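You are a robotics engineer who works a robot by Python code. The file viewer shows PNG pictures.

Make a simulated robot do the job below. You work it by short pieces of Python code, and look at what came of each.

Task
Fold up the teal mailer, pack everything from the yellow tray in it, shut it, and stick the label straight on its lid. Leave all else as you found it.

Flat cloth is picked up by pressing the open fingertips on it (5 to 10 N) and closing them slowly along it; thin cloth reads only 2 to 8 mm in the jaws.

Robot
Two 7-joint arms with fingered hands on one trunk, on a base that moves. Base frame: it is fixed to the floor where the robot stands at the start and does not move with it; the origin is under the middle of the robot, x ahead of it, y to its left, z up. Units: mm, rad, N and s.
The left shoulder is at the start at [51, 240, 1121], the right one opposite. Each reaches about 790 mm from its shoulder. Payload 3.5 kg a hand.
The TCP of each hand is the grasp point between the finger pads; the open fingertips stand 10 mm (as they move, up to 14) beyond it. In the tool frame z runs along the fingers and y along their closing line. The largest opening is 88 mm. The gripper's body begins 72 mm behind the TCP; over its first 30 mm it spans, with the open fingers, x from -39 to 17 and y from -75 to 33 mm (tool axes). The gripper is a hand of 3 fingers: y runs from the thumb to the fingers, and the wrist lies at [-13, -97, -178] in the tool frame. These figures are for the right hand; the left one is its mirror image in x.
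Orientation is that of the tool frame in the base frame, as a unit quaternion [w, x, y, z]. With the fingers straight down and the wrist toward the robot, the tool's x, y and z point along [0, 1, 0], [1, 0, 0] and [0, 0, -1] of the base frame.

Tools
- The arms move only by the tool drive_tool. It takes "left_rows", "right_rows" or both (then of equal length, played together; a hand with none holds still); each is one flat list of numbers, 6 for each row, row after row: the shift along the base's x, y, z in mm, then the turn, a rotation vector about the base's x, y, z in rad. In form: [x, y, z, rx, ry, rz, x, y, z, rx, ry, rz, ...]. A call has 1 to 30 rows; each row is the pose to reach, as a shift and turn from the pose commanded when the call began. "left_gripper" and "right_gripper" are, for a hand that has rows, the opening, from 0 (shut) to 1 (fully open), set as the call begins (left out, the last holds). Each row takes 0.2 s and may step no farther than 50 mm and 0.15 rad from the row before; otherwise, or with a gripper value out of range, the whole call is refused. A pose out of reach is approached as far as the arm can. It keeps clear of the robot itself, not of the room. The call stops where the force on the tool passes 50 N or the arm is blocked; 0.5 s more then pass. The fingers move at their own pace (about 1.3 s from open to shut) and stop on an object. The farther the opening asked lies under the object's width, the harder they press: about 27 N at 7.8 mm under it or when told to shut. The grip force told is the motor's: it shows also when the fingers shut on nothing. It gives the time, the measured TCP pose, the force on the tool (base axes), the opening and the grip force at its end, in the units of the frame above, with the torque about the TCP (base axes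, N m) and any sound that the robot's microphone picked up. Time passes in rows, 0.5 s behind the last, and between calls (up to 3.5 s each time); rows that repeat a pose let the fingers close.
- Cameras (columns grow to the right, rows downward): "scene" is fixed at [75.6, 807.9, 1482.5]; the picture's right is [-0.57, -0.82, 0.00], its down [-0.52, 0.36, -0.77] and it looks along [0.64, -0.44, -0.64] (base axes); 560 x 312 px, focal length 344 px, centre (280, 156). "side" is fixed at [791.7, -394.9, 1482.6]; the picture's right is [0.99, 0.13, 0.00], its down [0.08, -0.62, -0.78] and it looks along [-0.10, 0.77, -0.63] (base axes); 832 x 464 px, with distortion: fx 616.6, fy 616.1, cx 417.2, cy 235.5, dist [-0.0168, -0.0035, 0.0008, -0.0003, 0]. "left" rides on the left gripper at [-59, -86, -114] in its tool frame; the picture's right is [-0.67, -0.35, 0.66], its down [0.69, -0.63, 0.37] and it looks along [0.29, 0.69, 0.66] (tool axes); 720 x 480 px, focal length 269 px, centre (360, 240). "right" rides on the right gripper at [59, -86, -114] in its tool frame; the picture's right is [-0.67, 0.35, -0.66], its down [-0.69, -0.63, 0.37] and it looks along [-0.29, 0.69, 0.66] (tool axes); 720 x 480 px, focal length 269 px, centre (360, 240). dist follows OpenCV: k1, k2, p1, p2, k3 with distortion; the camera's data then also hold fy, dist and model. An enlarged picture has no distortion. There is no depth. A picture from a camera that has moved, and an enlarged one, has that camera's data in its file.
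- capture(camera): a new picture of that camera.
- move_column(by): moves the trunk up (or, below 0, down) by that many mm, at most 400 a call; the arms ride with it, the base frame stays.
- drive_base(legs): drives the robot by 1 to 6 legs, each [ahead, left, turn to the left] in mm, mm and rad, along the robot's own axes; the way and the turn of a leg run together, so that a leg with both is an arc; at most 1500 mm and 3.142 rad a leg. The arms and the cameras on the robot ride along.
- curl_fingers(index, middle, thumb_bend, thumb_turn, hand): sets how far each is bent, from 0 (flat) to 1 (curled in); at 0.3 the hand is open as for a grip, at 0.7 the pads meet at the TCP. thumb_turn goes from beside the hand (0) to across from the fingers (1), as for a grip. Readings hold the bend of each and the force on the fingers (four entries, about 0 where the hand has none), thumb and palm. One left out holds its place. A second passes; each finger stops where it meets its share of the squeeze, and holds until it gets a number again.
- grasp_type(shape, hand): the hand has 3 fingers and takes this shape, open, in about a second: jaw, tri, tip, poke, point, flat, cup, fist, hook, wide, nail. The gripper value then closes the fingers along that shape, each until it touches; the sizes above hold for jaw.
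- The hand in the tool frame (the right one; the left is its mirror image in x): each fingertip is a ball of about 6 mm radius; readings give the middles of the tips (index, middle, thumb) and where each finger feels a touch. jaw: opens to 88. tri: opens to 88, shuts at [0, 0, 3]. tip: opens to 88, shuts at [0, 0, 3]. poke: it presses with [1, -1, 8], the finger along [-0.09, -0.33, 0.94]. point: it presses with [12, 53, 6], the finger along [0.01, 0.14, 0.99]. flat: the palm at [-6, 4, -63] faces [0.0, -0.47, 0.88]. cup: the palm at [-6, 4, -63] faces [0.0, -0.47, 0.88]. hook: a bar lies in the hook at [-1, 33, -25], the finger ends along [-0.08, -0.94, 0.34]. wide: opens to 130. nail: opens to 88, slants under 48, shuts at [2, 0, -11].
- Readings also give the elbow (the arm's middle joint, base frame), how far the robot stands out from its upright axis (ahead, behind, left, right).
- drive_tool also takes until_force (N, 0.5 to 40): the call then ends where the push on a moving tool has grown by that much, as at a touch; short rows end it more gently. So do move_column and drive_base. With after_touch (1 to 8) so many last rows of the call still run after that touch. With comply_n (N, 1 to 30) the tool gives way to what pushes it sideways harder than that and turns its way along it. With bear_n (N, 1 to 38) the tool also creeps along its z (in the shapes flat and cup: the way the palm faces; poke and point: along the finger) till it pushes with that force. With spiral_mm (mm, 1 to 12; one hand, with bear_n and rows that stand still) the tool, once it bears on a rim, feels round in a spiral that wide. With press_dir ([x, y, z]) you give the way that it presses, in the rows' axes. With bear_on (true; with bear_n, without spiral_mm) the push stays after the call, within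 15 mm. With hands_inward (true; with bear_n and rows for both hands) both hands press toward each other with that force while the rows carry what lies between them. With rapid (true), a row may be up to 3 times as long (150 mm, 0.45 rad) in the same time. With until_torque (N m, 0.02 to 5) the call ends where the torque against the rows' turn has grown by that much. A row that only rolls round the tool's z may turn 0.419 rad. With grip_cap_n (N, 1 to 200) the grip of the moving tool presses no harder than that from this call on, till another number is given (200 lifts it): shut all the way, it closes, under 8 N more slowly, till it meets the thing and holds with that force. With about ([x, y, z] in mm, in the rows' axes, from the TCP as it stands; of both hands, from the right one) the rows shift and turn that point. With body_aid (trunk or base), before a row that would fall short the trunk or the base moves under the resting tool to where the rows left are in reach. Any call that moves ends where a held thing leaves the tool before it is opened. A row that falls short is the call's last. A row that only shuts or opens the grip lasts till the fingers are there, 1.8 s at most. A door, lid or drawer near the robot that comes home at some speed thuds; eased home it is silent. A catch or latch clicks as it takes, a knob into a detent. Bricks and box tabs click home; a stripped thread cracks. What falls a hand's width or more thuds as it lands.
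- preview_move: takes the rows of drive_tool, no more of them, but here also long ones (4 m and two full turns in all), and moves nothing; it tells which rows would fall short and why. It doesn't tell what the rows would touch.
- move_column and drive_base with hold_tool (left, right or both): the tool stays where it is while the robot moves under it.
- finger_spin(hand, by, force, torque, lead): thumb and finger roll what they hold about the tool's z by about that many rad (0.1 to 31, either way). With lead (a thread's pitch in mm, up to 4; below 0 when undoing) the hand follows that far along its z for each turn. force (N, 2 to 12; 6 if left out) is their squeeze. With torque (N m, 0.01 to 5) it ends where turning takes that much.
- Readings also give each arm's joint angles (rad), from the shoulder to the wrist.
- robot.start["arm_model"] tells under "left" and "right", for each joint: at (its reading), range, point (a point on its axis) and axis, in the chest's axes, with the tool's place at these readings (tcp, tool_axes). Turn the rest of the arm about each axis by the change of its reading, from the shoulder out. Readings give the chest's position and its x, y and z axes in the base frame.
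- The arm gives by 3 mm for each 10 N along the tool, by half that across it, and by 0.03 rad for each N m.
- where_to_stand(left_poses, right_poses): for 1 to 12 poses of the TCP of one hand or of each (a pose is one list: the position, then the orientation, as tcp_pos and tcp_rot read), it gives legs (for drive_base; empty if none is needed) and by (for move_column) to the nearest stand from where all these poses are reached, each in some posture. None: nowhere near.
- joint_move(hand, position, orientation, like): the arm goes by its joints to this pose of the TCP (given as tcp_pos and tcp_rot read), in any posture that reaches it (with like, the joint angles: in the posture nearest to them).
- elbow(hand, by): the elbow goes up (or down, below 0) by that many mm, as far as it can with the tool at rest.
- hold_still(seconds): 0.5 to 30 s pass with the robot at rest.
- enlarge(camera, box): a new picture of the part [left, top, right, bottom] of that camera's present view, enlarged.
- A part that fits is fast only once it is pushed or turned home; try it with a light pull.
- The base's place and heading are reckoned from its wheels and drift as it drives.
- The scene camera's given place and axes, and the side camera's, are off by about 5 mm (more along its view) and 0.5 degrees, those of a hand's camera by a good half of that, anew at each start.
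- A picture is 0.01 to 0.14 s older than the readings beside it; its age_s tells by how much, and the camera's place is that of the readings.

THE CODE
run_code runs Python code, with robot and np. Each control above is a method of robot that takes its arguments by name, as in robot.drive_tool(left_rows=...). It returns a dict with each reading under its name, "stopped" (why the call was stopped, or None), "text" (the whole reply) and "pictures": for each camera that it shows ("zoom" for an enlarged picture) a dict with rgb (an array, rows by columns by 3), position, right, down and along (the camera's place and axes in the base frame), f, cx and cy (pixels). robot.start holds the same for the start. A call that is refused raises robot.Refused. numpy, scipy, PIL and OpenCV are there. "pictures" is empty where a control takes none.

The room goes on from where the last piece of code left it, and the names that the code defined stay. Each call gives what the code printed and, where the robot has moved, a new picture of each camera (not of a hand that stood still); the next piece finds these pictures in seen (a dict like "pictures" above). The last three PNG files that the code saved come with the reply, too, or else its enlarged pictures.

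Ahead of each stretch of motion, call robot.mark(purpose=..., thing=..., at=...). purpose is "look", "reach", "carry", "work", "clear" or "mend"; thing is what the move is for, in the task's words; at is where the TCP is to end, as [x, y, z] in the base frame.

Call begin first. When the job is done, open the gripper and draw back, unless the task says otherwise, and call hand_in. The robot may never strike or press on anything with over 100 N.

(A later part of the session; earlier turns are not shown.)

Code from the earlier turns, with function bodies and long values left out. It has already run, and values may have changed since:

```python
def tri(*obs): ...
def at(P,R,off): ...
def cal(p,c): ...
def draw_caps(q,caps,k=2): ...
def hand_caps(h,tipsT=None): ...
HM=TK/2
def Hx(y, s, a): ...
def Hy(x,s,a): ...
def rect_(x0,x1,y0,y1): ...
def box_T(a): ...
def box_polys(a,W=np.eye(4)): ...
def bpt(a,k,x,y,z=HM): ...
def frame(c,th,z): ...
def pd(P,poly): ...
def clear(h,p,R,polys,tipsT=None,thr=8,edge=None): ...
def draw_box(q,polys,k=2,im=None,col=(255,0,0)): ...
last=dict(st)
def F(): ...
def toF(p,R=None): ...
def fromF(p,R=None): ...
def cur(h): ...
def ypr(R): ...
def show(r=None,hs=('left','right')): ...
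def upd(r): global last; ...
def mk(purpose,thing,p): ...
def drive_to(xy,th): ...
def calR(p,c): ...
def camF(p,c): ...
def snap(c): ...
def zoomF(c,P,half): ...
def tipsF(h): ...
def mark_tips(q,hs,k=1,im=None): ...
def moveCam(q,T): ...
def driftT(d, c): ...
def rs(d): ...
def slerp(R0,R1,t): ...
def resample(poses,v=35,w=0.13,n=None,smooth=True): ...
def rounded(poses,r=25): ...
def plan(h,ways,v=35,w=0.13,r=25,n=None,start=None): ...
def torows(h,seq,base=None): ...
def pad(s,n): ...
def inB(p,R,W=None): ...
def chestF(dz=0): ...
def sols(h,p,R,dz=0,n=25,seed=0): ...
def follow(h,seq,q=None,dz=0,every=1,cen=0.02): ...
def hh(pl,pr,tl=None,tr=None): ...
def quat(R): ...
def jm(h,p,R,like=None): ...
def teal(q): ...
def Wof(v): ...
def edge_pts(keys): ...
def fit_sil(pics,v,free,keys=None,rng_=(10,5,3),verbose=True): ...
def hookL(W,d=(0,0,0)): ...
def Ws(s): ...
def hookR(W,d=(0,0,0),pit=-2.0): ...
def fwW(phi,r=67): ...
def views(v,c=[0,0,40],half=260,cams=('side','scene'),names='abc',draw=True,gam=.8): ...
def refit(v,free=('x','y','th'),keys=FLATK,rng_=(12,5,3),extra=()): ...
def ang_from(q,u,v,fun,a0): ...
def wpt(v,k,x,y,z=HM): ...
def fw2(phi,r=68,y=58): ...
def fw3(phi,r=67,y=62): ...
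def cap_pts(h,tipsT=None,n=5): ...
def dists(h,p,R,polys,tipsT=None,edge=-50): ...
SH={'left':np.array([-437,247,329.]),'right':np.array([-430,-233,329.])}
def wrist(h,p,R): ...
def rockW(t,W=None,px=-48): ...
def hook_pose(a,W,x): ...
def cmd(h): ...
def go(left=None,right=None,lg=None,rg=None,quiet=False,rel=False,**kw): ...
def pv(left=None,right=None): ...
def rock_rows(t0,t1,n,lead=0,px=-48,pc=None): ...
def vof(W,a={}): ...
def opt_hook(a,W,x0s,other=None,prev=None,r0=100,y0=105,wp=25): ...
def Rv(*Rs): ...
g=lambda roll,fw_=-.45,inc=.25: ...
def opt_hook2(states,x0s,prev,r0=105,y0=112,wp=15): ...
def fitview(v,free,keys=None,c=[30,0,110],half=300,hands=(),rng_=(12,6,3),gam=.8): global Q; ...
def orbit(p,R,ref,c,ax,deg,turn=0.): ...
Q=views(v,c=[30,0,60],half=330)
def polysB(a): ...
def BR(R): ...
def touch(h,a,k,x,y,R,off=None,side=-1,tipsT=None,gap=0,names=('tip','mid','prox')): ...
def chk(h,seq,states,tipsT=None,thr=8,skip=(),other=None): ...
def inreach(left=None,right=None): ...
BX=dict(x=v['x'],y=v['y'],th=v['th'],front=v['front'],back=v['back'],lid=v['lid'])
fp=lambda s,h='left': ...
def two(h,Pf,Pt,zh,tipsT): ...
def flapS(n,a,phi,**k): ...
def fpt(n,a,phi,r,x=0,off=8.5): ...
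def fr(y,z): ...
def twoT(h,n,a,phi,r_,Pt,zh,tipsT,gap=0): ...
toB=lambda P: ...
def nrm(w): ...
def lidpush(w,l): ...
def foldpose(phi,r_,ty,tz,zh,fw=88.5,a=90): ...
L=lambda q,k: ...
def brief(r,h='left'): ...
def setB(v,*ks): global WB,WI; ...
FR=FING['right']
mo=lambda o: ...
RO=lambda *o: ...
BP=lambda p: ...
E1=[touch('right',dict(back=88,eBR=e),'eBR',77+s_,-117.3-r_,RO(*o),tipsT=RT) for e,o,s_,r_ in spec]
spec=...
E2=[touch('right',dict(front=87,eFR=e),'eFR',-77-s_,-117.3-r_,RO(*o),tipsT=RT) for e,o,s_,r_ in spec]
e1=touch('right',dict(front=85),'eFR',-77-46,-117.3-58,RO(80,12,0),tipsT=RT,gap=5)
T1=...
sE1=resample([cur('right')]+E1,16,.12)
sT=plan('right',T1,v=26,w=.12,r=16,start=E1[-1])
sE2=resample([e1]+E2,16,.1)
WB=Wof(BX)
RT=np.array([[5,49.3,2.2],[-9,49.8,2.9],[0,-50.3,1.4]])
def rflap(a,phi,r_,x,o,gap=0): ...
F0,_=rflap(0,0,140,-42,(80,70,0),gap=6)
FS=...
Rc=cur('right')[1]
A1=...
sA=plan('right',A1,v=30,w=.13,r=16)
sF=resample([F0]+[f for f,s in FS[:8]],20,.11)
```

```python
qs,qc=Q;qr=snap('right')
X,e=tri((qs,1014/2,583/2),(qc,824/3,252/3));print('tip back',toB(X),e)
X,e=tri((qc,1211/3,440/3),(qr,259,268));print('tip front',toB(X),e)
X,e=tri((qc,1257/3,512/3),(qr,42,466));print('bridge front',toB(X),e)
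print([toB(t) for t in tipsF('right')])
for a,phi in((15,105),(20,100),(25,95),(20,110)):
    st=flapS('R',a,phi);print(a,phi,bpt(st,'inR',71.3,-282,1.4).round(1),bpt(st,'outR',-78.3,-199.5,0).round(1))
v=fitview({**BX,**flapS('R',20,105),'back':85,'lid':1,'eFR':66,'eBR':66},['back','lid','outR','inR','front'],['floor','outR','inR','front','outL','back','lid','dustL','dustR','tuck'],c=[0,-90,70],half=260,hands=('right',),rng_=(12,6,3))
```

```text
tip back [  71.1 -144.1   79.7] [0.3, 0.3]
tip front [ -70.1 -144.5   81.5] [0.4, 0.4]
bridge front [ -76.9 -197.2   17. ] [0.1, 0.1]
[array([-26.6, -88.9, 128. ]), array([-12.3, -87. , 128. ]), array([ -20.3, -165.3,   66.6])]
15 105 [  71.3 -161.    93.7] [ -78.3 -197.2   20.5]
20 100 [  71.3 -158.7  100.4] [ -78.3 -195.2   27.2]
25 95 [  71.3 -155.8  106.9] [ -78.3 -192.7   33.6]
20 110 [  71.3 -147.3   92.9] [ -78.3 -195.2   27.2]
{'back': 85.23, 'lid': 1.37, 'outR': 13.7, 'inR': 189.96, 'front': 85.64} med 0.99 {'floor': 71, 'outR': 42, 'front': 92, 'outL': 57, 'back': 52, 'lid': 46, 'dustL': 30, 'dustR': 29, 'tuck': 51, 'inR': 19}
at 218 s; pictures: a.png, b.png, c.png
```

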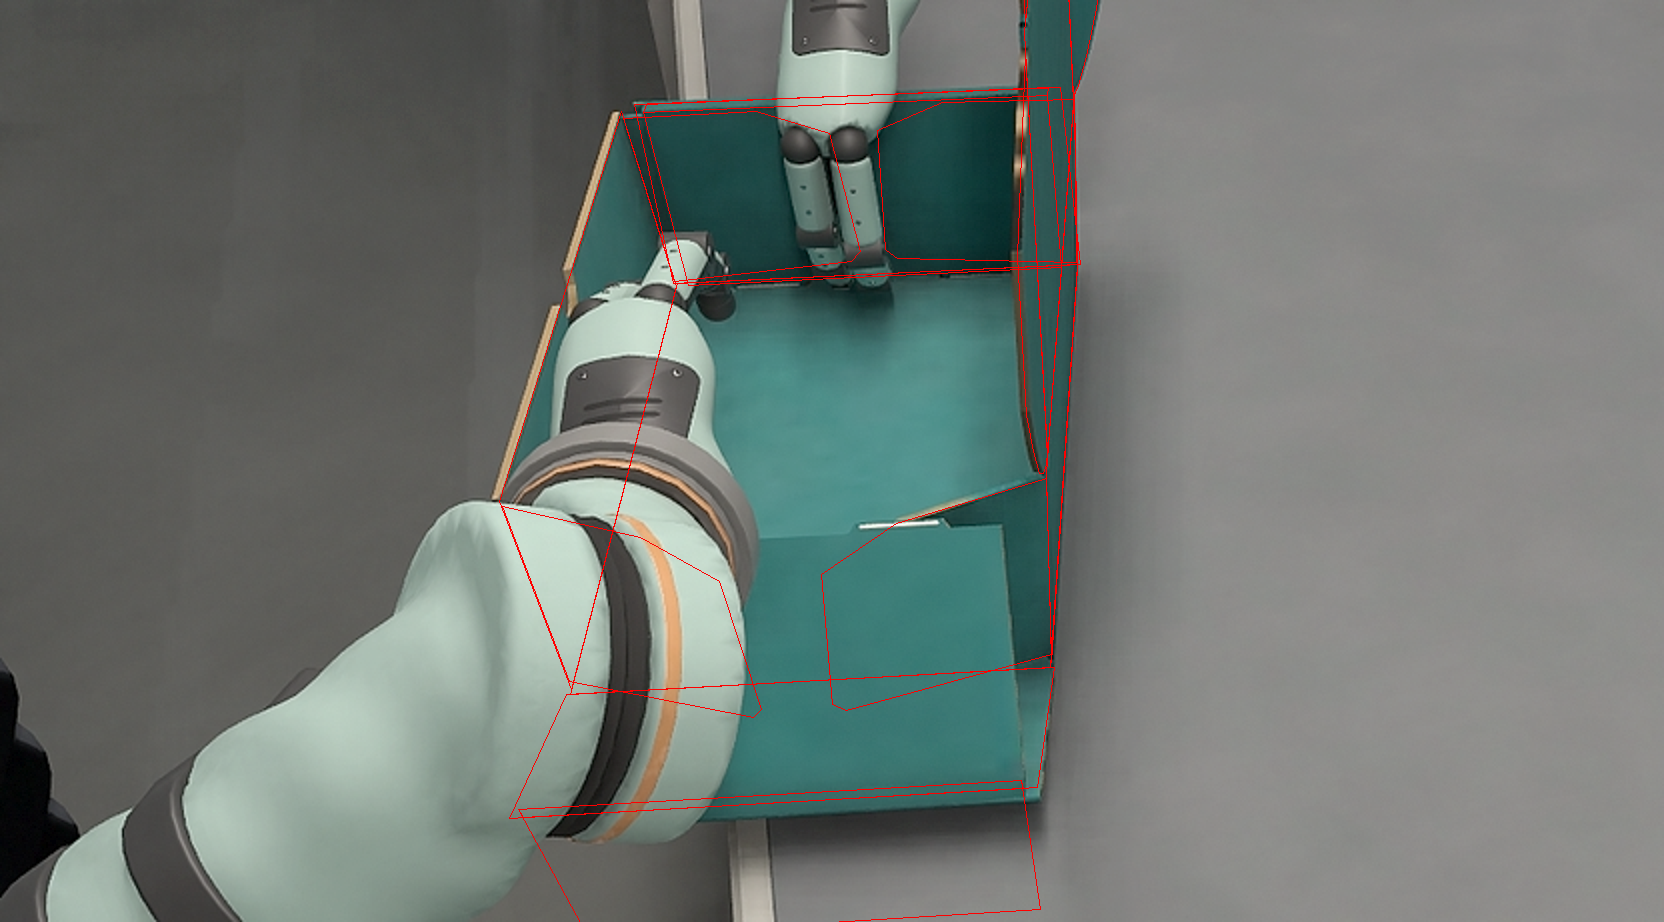

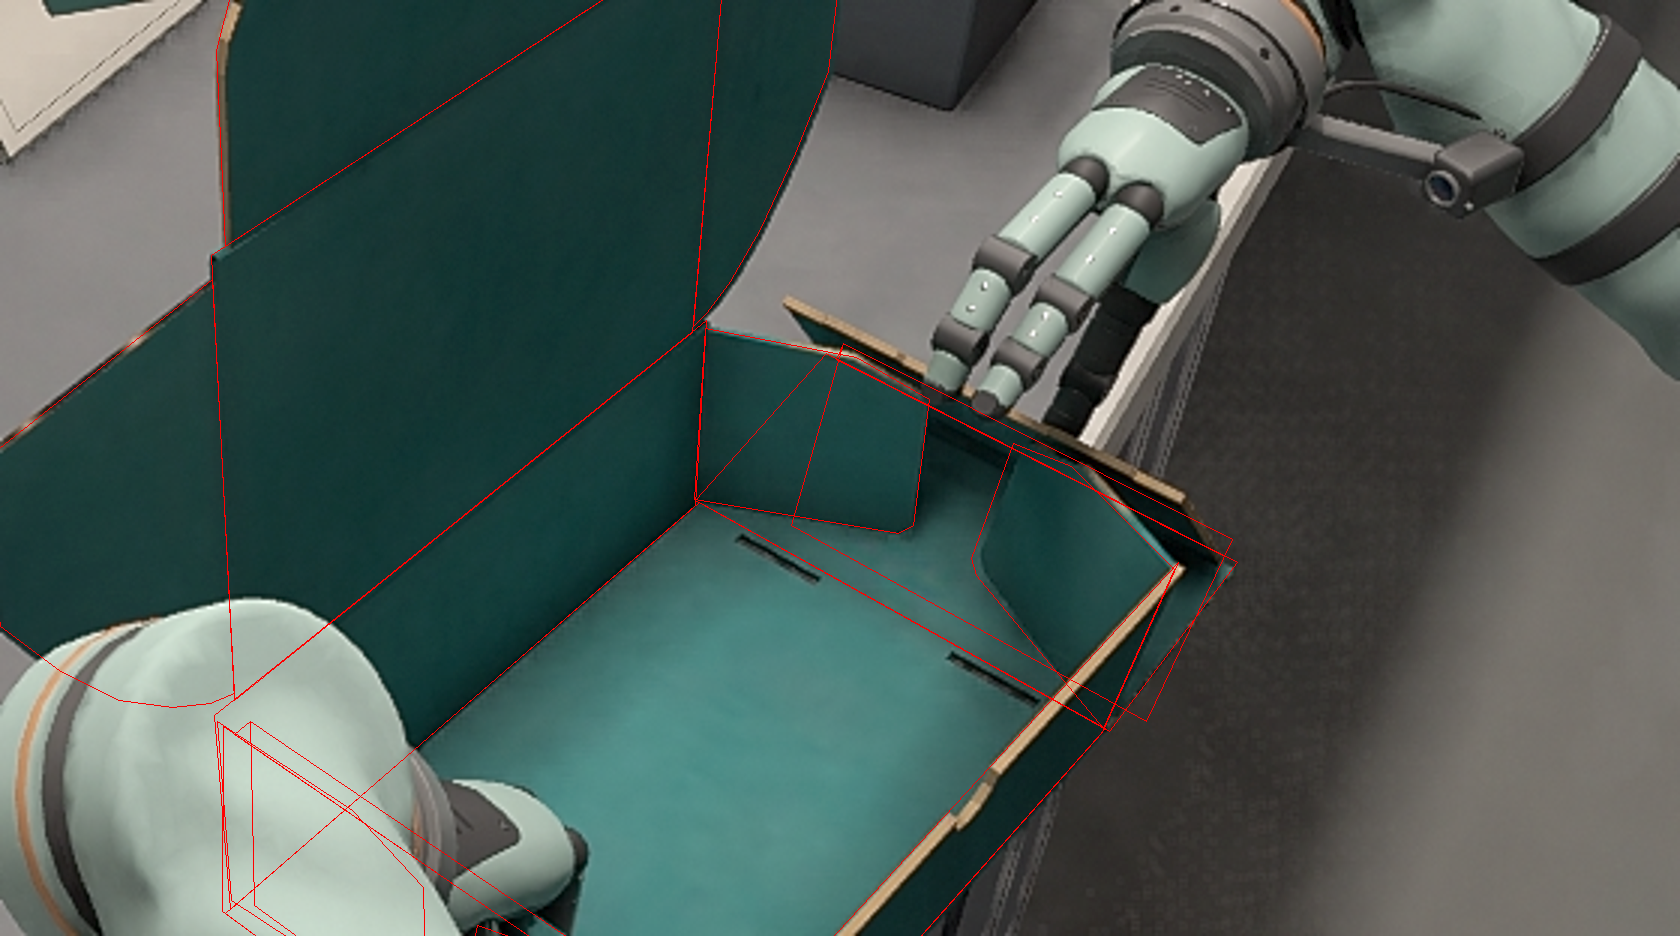

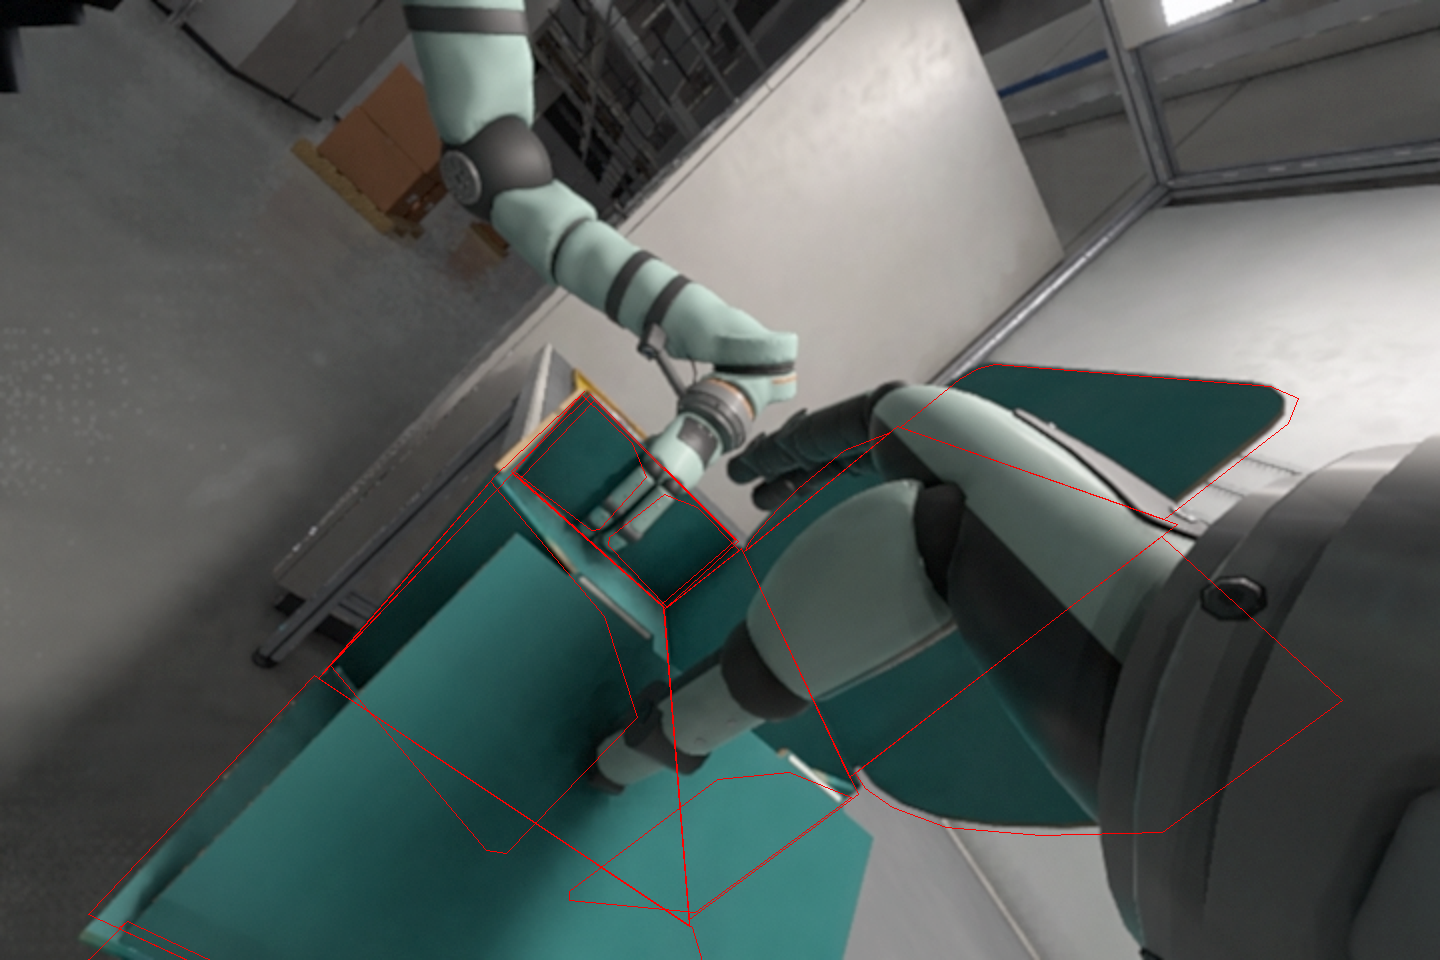

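```python
BX.update(back=85.2,lid=1.4,front=85.3)
RH=np.array([[5.3,35.5,3.5],[-9,36,3.3],[0,-36,2.8]]);TH=RH[2]
def phi_of(p,R,a,tipsT,phi0=62):
    P0,rr,nm=cap_pts('right',tipsT,9);P=P0@R.T+p;w={**BX}
    for phi in np.arange(150,phi0-1,-1.):
        poly=polysB(flapS('R',a,phi))['inR']
        if (pd(P,poly)-rr-HM).min()<0: return phi
    return phi0
def thumbpush(a,r_,x,o):
    return touch('right',flapS('R',a,65),'outR',x,-120.3-r_,RO(*o),off=TH,tipsT=RH,names=('ttip','thumb'))
UP=[];SU=[]
for a,r_,x,o in((13,73,-45,(70,86,0)),(25,72,-43,(72,82,0)),(40,71,-39,(76,73,0)),(55,70,-34,(80,62,0)),(70,69,-28,(84,51,0)),(82,68,-23,(88,42,0)),(89,67,-20,(90,36,0))):
    p,R=thumbpush(a,r_,x,o);ph=phi_of(p,R,a,RH);e=max(66,90-max(0,(88-a))*.7);UP.append((p,R));SU.append(flapS('R',a,ph,eFR=e,eBR=e));print(a,ph,toB(p+R@TH),toB(p+R@RH[1]))
chk('right',UP,SU,RH,8)
Rc=cur('right')[1];R0_=UP[0][1]
M1=[at(BP([-32,-232,74]),slerp(Rc,R0_,.22),TH),at(BP([-43,-262,48]),slerp(Rc,R0_,.58),TH),at(BP([-46,-240,2]),slerp(Rc,R0_,.92),TH),(UP[0][0]-[0,0,6],R0_)]
sM=plan('right',M1,v=22,w=.12,r=18)
for ph in(55,75): print(ph);chk('right',sM,[flapS('R',18,ph)]*len(sM),RH,8)
sU=resample([sM[-1]]+UP,14,.1);inreach(right=sM+sU);q=follow('right',sM+sU,every=4)
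```

```text
13 98.0 [ -45.  -193.3    9.5] [ -34.7 -191.2   81.3]
25 89.0 [ -43.  -189.1   24.1] [ -31.2 -181.9   95.4]
40 83.0 [ -39.  -180.2   40.5] [ -25.1 -161.4  109.2]
55 79.0 [ -34.  -167.4   53.9] [ -19.2 -135.3  117.2]
70 75.0 [ -28.  -151.9   63.3] [ -14.3 -107.4  119. ]
82 72.0 [ -23.  -138.2   67.6] [-12.1 -84.7 115.4]
89 71.0 [ -20.  -130.    68.2] [-11.  -71.4 110.2]
0 [ -77. -177.   46.] [60.2 86.   0. ] {'inR:tip0': -0.7, 'outR:ttip': -0.1, 'brR:ttip': 1.6, 'inR:tip1': 4.2, 'outR:thumb': 6.6} 
1 [ -73. -170.   60.] [62.2 82.   0. ] {'inR:tip0': -1.0, 'outR:ttip': -0.1, 'brR:ttip': 2.4, 'inR:tip1': 3.4, 'outR:thumb': 7.6} 
2 [ -65. -157.   76.] [66.2 73.   0. ] {'inR:tip0': -0.3, 'outR:ttip': -0.1, 'inR:tip1': 2.9, 'brR:ttip': 3.1} 
3 [ -57. -139.   87.] [70.2 62.   0. ] {'inR:tip0': -0.2, 'outR:ttip': -0.1, 'inR:tip1': 1.9, 'brR:ttip': 3.8} 
4 [ -47. -119.   93.] [74.2 51.   0. ] {'inR:tip0': -0.2, 'outR:ttip': -0.1, 'inR:tip1': 1.0, 'brR:ttip': 4.6} 
5 [ -40. -101.   94.] [78.2 42.   0. ] {'inR:tip0': -0.3, 'outR:ttip': -0.1, 'inR:tip1': 0.2, 'brR:ttip': 5.4, 'eFR:ttip': 7.9} 
6 [-37. -91.  92.] [80.2 36.   0. ] {'inR:tip0': -0.9, 'inR:tip1': -0.6, 'outR:ttip': -0.1, 'eFR:ttip': 4.1, 'brR:ttip': 6.2} 
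55
0 [ -49. -136.   99.] [79.2 41.5 -0.6] {'inR:thenar': 4.9, 'inR:thumb': 7.2} 
1 [ -54. -156.  101.] [78.1 44.1 -1. ] {'inR:thumb': -9.1, 'inR:ttip': -0.3, 'inR:thenar': 1.3} 
2 [ -60. -176.  102.] [77.  46.7 -1.3] {'inR:ttip': -8.5, 'inR:thumb': 1.5} 
3 [ -67. -196.  100.] [75.3 50.7 -1.7] {} 
4 [ -74. -212.   94.] [72.7 56.7 -2.1] {} 
5 [ -79. -224.   86.] [70.1 62.8 -2.2] {'inR:tip0': 4.6, 'inR:tip1': 5.6} 
6 [ -83. -229.   74.] [67.4 68.9 -2. ] {'inR:tip0': -0.4, 'inR:tip1': 2.9} 
7 [ -84. -226.   58.] [64.8 75.  -1.5] {'inR:tip0': 3.0, 'inR:tip1': 6.4} 
8 [ -84. -217.   43.] [62.3 81.  -0.8] {'inR:tip0': 1.9, 'inR:tip1': 6.0} 
9 [ -81. -197.   39.] [60.9 84.2 -0.3] {'inR:tip1': -7.6, 'inR:tip0': -7.4, 'inR:mid0': -4.8, 'inR:mid1': -3.7} 
10 [ -77. -177.   40.] [60.2 86.   0. ] {'inR:mid1': -8.6, 'inR:mid0': -8.1, 'inR:prox0': -5.6, 'inR:prox1': -2.3, 'inR:tip1': 6.3} 
75
0 [ -49. -136.   99.] [79.2 41.5 -0.6] {'inR:thumb': -8.8, 'inR:ttip': 0.5, 'inR:thenar': 3.5} 
1 [ -54. -156.  101.] [78.1 44.1 -1. ] {'inR:ttip': -7.9, 'inR:thumb': 1.4} 
2 [ -60. -176.  102.] [77.  46.7 -1.3] {'inR:ttip': 7.9} 
3 [ -67. -196.  100.] [75.3 50.7 -1.7] {} 
4 [ -74. -212.   94.] [72.7 56.7 -2.1] {} 
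5 [ -79. -224.   86.] [70.1 62.8 -2.2] {} 
6 [ -83. -229.   74.] [67.4 68.9 -2. ] {} 
7 [ -84. -226.   58.] [64.8 75.  -1.5] {} 
8 [ -84. -217.   43.] [62.3 81.  -0.8] {} 
9 [ -81. -197.   39.] [60.9 84.2 -0.3] {'inR:tip0': 1.6, 'inR:tip1': 6.5} 
10 [ -77. -177.   40.] [60.2 86.   0. ] {'inR:tip1': -7.3, 'inR:tip0': -7.2, 'inR:mid0': -5.9, 'inR:mid1': -2.3} 
preview 22 ['every row is in reach']
   0 [ 0.38  0.41  0.04  1.76  2.17 -1.64 -0.57] m 0.69 err 0 elb [-340. -351.   67.]
   4 [ 0.2   0.35  0.29  1.71  2.45 -1.74 -0.75] m 0.41 err 0 elb [-395. -346.   47.]
   8 [ 0.16  0.04  0.5   1.43  2.7  -1.95 -1.02] m 0.16 err 0 elb [-413. -263.   25.]
   12 [ 0.15 -0.    0.38  1.54  2.57 -1.76 -1.08] m 0.29 err 0 elb [-416. -246.   24.]
   16 [ 0.22  0.2   0.17  1.72  2.27 -1.55 -0.85] m 0.59 err 0 elb [-391. -300.   34.]
   20 [ 0.41  0.4  -0.07  1.75  2.07 -1.49 -0.59] m 0.76 err 0 elb [-330. -345.   68.]
   21 [ 0.47  0.45 -0.14  1.74  2.03 -1.49 -0.54] m 0.77 err 0 elb [-313. -352.   80.]
at 218 s; pictures: scene, side
```

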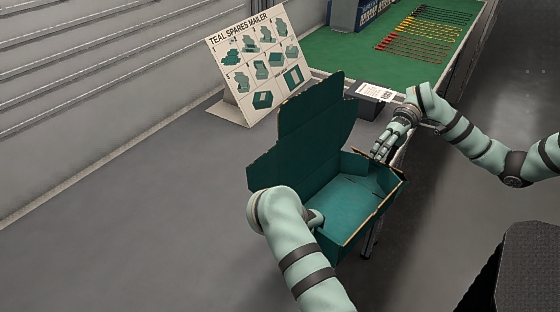

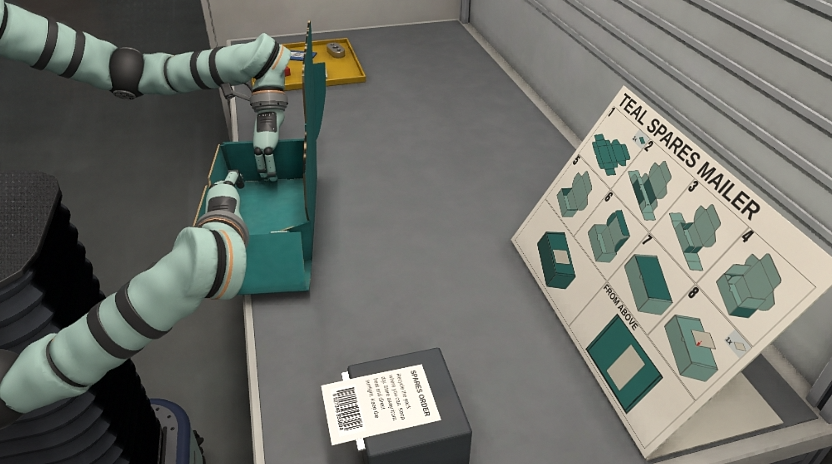

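```python
M1=[at(BP([-32,-228,76]),slerp(Rc,R0_,.22),TH),at(BP([-42,-268,66]),slerp(Rc,R0_,.55),TH)]
s=plan('right',M1,v=16,w=.1,r=18)
mk('mend','right side flap of the teal mailer',s[-1][0]);r=go(right=s,rg=.46);brief(r,'right')
qs=zoomF('side',[-20,-160,60],200);qc=zoomF('scene',[-20,-160,60],200)
st=flapS('R',18,62)
draw_box(qs,polysB(st),2).save('a.png');draw_box(qc,polysB(st),3).save('b.png')
```

```text
rows 9 ['left_touch: [[-5.9, 2.9, 4.1], [9.1, 1.9, 1.1], [0.8, -7.4, 2.6]]']
t 220.0 stopped: None {}
  left tcp [ 13.4 120.5  11.7] ypr [-97.5  -0.   -0.2] F [-0.4 -0.  20.6] w 9.3 gf 13.5 ff [26.2, 1.3, 0.0, 0.0, 14.5, 2.7] q [ 0.82  0.5  -0.42  1.35  1.92 -1.87 -0.52]
     tips [[(7.3), (117.4), (10.9)], [(21.8), (112.3), (10.5)], [(16.1), (131.1), (9.9)]]
  right tcp [ -82.2 -239.7   99. ] ypr [69.  65.  -2.6] F [0.5 0.3 0. ] w 57.9 gf 0.0 ff [0.0, 0.1, 0.1, 0.1, 0.0, 0.0] q [ 0.18  0.26  0.44  1.68  2.57 -1.85 -0.75]
     tips [[(-81.7), (-221.4), (129.7)], [(-69.2), (-225.8), (130.5)], [(-85.3), (-253.1), (64.7)]]
['right_ft_torque: [0.01, 0.01, -0.02]', 'right_bend: [0.43, 0.43, 0.45, 0.99]', 'right_fingertips: [[4.6, 35.4, 2.5], [-8.6, 35.7, 2.8], [-0.3, -36.9, 2.2]]']
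at 220 s; pictures: scene, right, side, a.png, b.png
```

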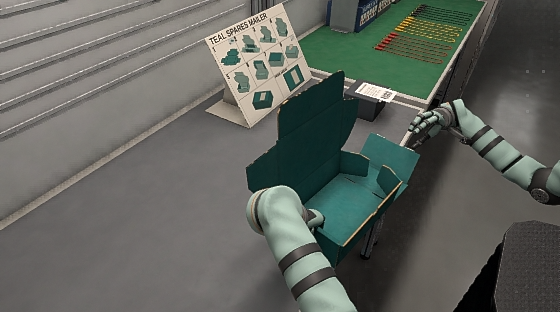

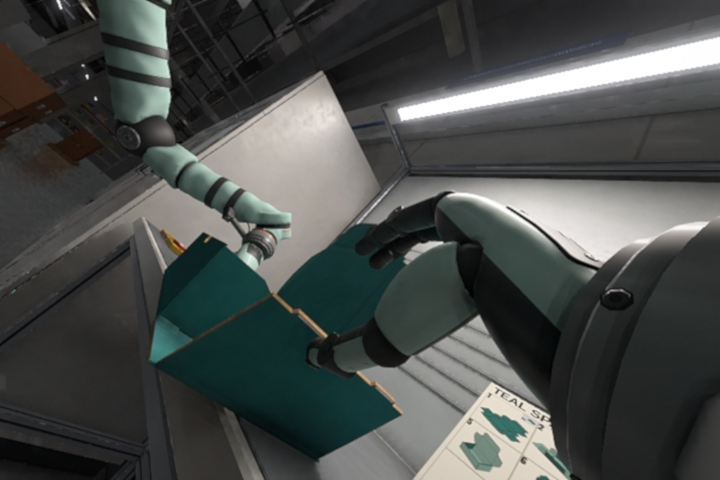

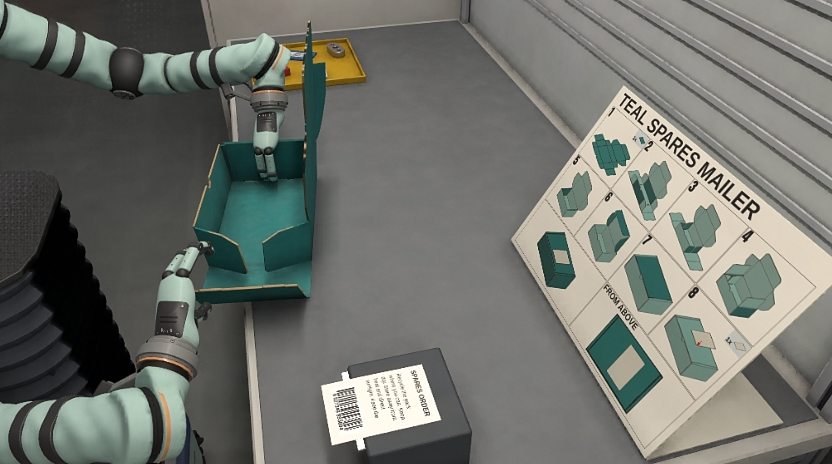

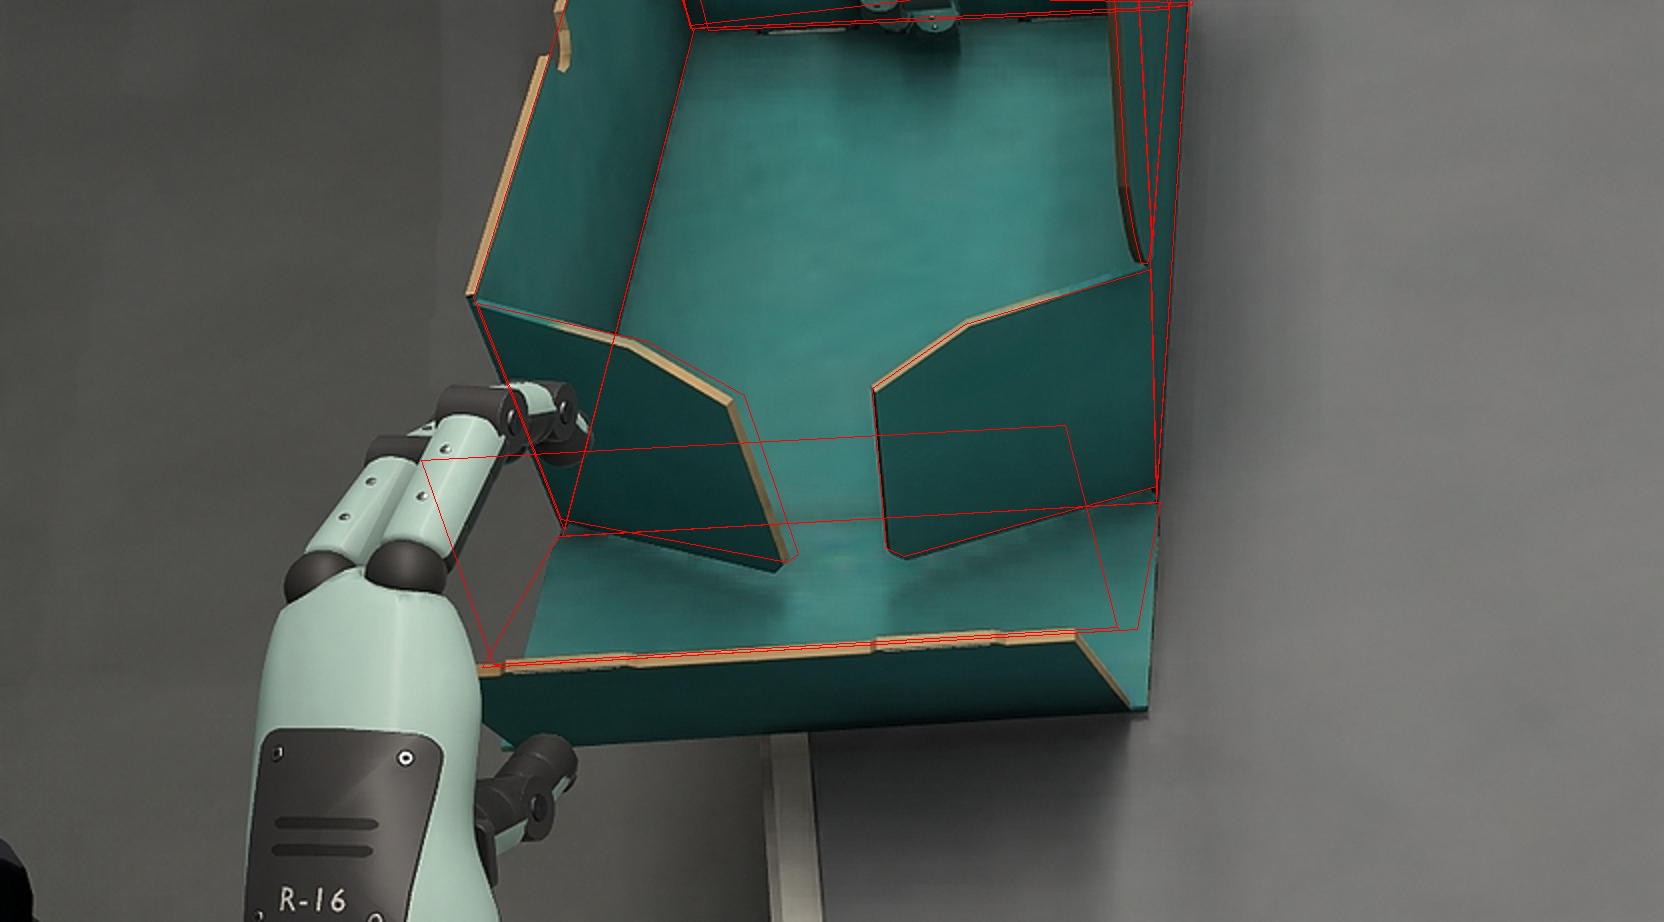

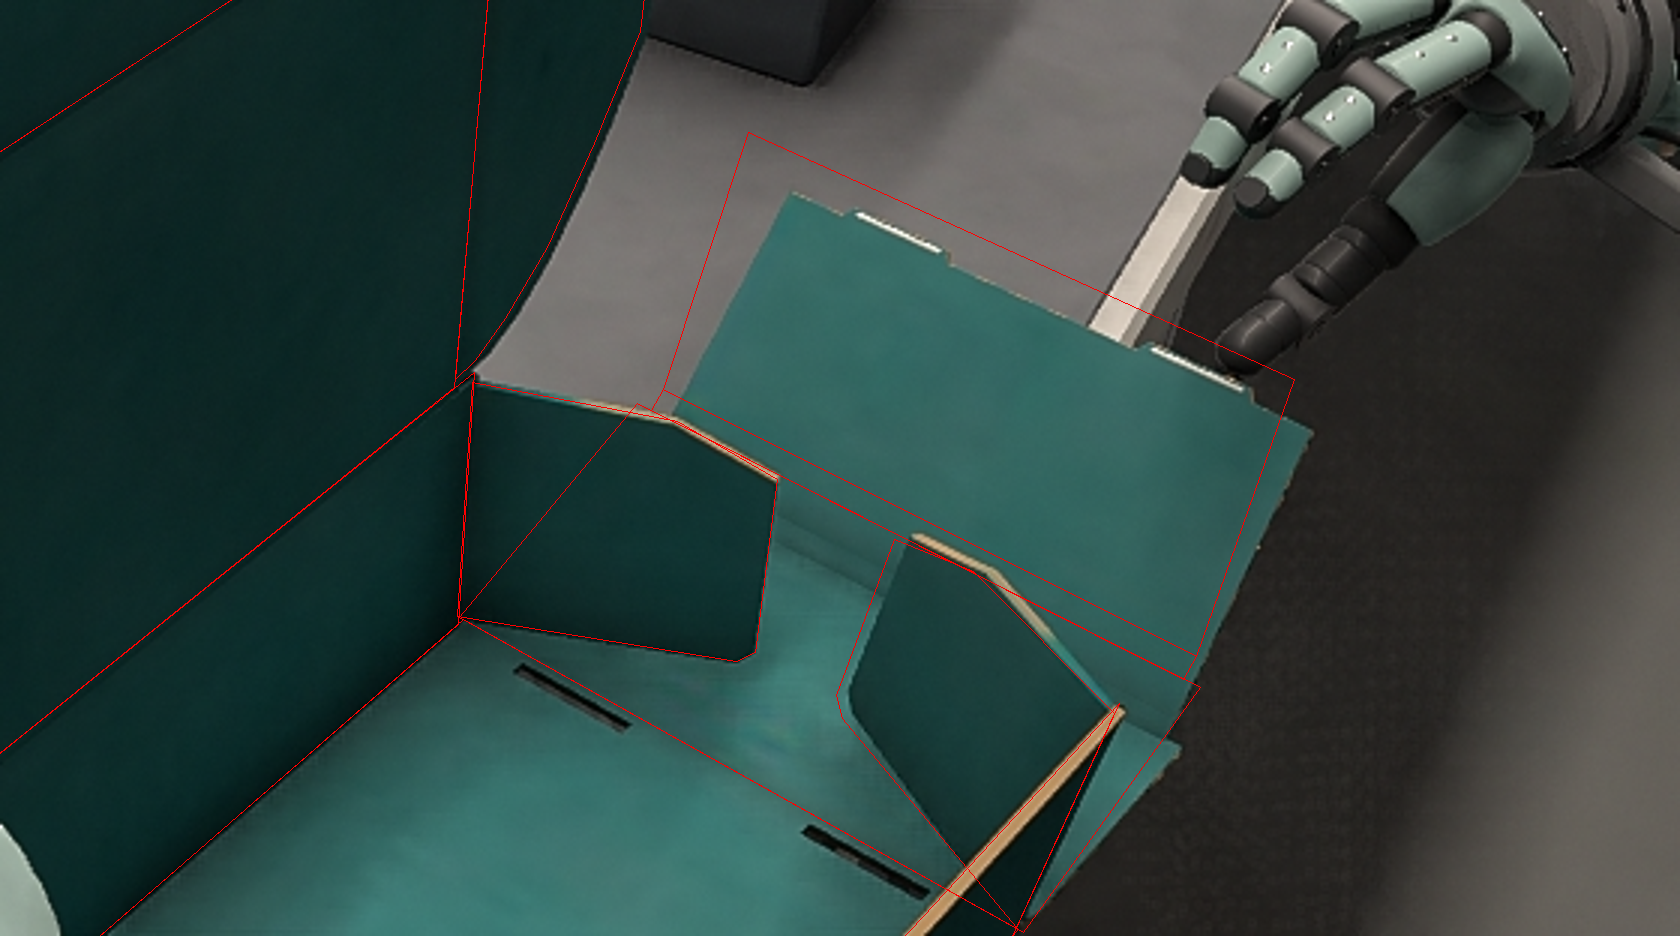

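```python
X,e=tri((qs,1075/2,631/2),(qc,793/3,193/3));print('tip back',toB(X),e)
RH=np.array(last['right_fingertips']);TH=RH[2]
UP=[];SU=[]
for a,r_,x,o in((1,72,-50,(68,88,0)),(13,72,-48,(70,86,0)),(25,72,-45,(72,82,0)),(40,71,-40,(76,73,0)),(55,70,-34,(80,62,0)),(70,69,-28,(84,51,0)),(82,68,-23,(88,42,0)),(88.5,67,-20,(90,36,0))):
    p,R=thumbpush(a,r_,x,o);ph=phi_of(p,R,a,RH,52);e=max(66,90-max(0,(88-a))*.7);UP.append((p,R));SU.append(flapS('R',a,ph,eFR=e,eBR=e));print(a,ph,toB(p+R@TH),toB(p+R@RH[1]))
chk('right',UP[:2],SU,RH,12)
Rc=cur('right')[1];R0_=UP[0][1]
M1=[at(BP([-47,-272,25]),slerp(Rc,R0_,.45),TH),at(BP([-50,-256,-12]),slerp(Rc,R0_,.85),TH),(UP[0][0]-[0,0,6],R0_)]
sM=plan('right',M1,v=20,w=.12,r=18);chk('right',sM,[flapS('R',2,52)]*len(sM),RH,8)
print([ (toB(p+R@RH[1])[1:],toB(p+R@TH)[1:]) for p,R in sM]);inreach(right=sM+resample([sM[-1]]+UP,14,.1))
```

```text
tip back [  70.9 -244.3   71.1] [0.4, 0.4]
1 110.0 [ -50.  -192.4   -5.8] [ -41.1 -192.6   66.7]
13 98.0 [ -48.  -192.4    9.3] [ -38.3 -189.9   81.7]
25 89.0 [ -45.  -189.1   24.1] [ -33.8 -181.5   95.9]
40 82.0 [ -40.  -180.2   40.5] [ -26.7 -161.   109.8]
55 78.0 [ -34.  -167.4   53.9] [ -19.8 -134.8  117.7]
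70 74.0 [ -28.  -151.9   63.3] [ -14.9 -106.9  119.4]
82 71.0 [ -23.  -138.2   67.6] [-12.8 -84.2 115.7]
88.5 72.0 [ -20.  -130.6   68.2] [-11.7 -71.5 110.3]
0 [ -82. -175.   31.] [58.2 88.   0. ] {'inR:tip0': -0.6, 'outR:ttip': -0.1, 'brR:ttip': 1.4, 'inR:tip1': 3.8, 'outR:thumb': 4.6} 
1 [ -80. -174.   46.] [60.2 86.   0. ] {'inR:tip0': -1.0, 'outR:ttip': -0.1, 'brR:ttip': 2.1, 'inR:tip1': 3.0, 'outR:thumb': 6.5} 
0 [ -86. -243.   81.] [66.6 70.  -2.4] {} 
1 [ -89. -244.   62.] [64.2 75.1 -2. ] {} 
2 [ -91. -241.   43.] [61.9 79.9 -1.4] {'inR:tip0': 1.4, 'inR:tip1': 2.7} 
3 [ -91. -231.   28.] [60.  84.1 -0.8] {'inR:tip0': -7.4, 'inR:tip1': -7.2, 'inR:mid0': -3.8, 'inR:mid1': 0.9} 
4 [ -88. -213.   25.] [59.1 85.9 -0.4] {'inR:mid0': -7.4, 'inR:mid1': -3.5, 'inR:prox0': -1.8, 'inR:tip0': 1.1, 'inR:tip1': 1.8} 
5 [ -85. -194.   25.] [58.7 86.9 -0.2] {'inR:prox0': -6.7, 'inR:prox1': -4.3, 'inR:mid0': -0.3, 'inR:mid1': 0.7} 
6 [ -82. -175.   25.] [58.2 88.  -0. ] {'inR:prox1': -7.3, 'inR:prox0': -2.0, 'outR:ttip': 7.2} 
[(array([-247.9,  113.6]), array([-271.3,   45.3])), (array([-253.2,   96.1]), array([-270.1,   25.9])), (array([-253.6,   78.4]), array([-264.2,    6.8])), (array([-246.4,   63.5]), array([-251.4,   -8.8])), (array([-229.2,   60.5]), array([-231.8,  -12. ])), (array([-210.9,   60.6]), array([-212.1,  -11.9])), (array([-192.6,   60.7]), array([-192.4,  -11.8]))]
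preview 19 ['every row is in reach']
at 220 s; pictures: scene, side
```

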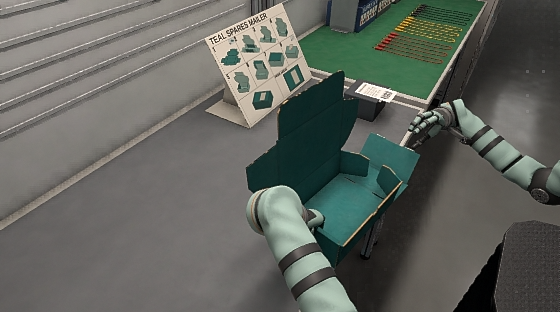

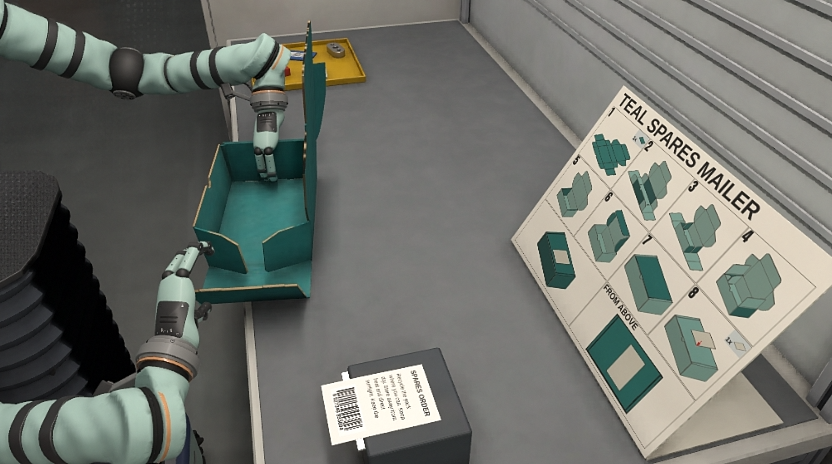

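```python
M1=[at(BP([-47,-284,28]),slerp(Rc,R0_,.45),TH),at(BP([-50,-270,-11]),slerp(Rc,R0_,.85),TH),(UP[0][0]-[0,0,5],R0_)]
sM=plan('right',M1,v=20,w=.12,r=16);chk('right',sM[:5],[flapS('R',3,54)]*len(sM),RH,10)
sU=resample([sM[-1]]+UP[:4],13,.1)
if inreach(right=sM+sU):
    mk('mend','right outer wall of the teal mailer',sU[-1][0]);r=go(right=sM+sU)
    qs=zoomF('side',[-20,-130,60],220);qc=zoomF('scene',[-20,-130,60],220)
    draw_box(qs,polysB(SU[3]),2).save('a.png');draw_box(qc,polysB(SU[3]),3).save('b.png')
```

```text
0 [ -87. -248.   83.] [66.7 69.8 -2.5] {} 
1 [ -91. -255.   66.] [64.4 74.6 -2.1] {} 
2 [ -93. -254.   48.] [62.2 79.3 -1.5] {} 
3 [ -94. -248.   31.] [60.2 83.5 -0.9] {'inR:tip0': 6.5} 
4 [ -91. -230.   26.] [59.3 85.5 -0.5] {'inR:tip0': -4.6, 'inR:tip1': -1.1, 'inR:mid0': 1.4, 'inR:mid1': 2.8} 
preview 13 ['every row is in reach']
rows 13 ['left_touch: [[-5.3, 2.4, 5.8], [9.2, 2.2, 1.3], [1.1, -8.1, 1.7]]', 'right_touch: [[8.4, 32.6, 9.8], -, [0.3, -29.7, 2.2]]']
t 223.2 stopped: None {}
  left tcp [ 13.7 122.3  12.7] ypr [-97.4   1.   -0.4] F [-1.2  2.5 22.7] w 9.3 gf 14.1 ff [35.4, 1.0, 0.0, 0.0, 18.6, 0.0] q [ 0.82  0.5  -0.42  1.34  1.94 -1.87 -0.53]
     tips [[(7.5), (119.2), (12.0)], [(22.1), (114.2), (11.6)], [(16.6), (133.8), (9.7)]]
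  right tcp [ -65.4 -156.3   76.3] ypr [66.2 72.9 -0.3] F [-2.1 -2.9 -2.4] w 53.2 gf 4.5 ff [1.2, 0.0, 0.0, 0.0, 3.8, 0.0] q [ 0.15  0.11  0.27  1.64  2.47 -1.62 -1.02]
     tips [[(-65.1), (-144.2), (104.4)], [(-52.7), (-149.0), (107.1)], [(-67.7), (-163.7), (42.7)]]
at 223 s; pictures: scene, right, side, a.png, b.png
```

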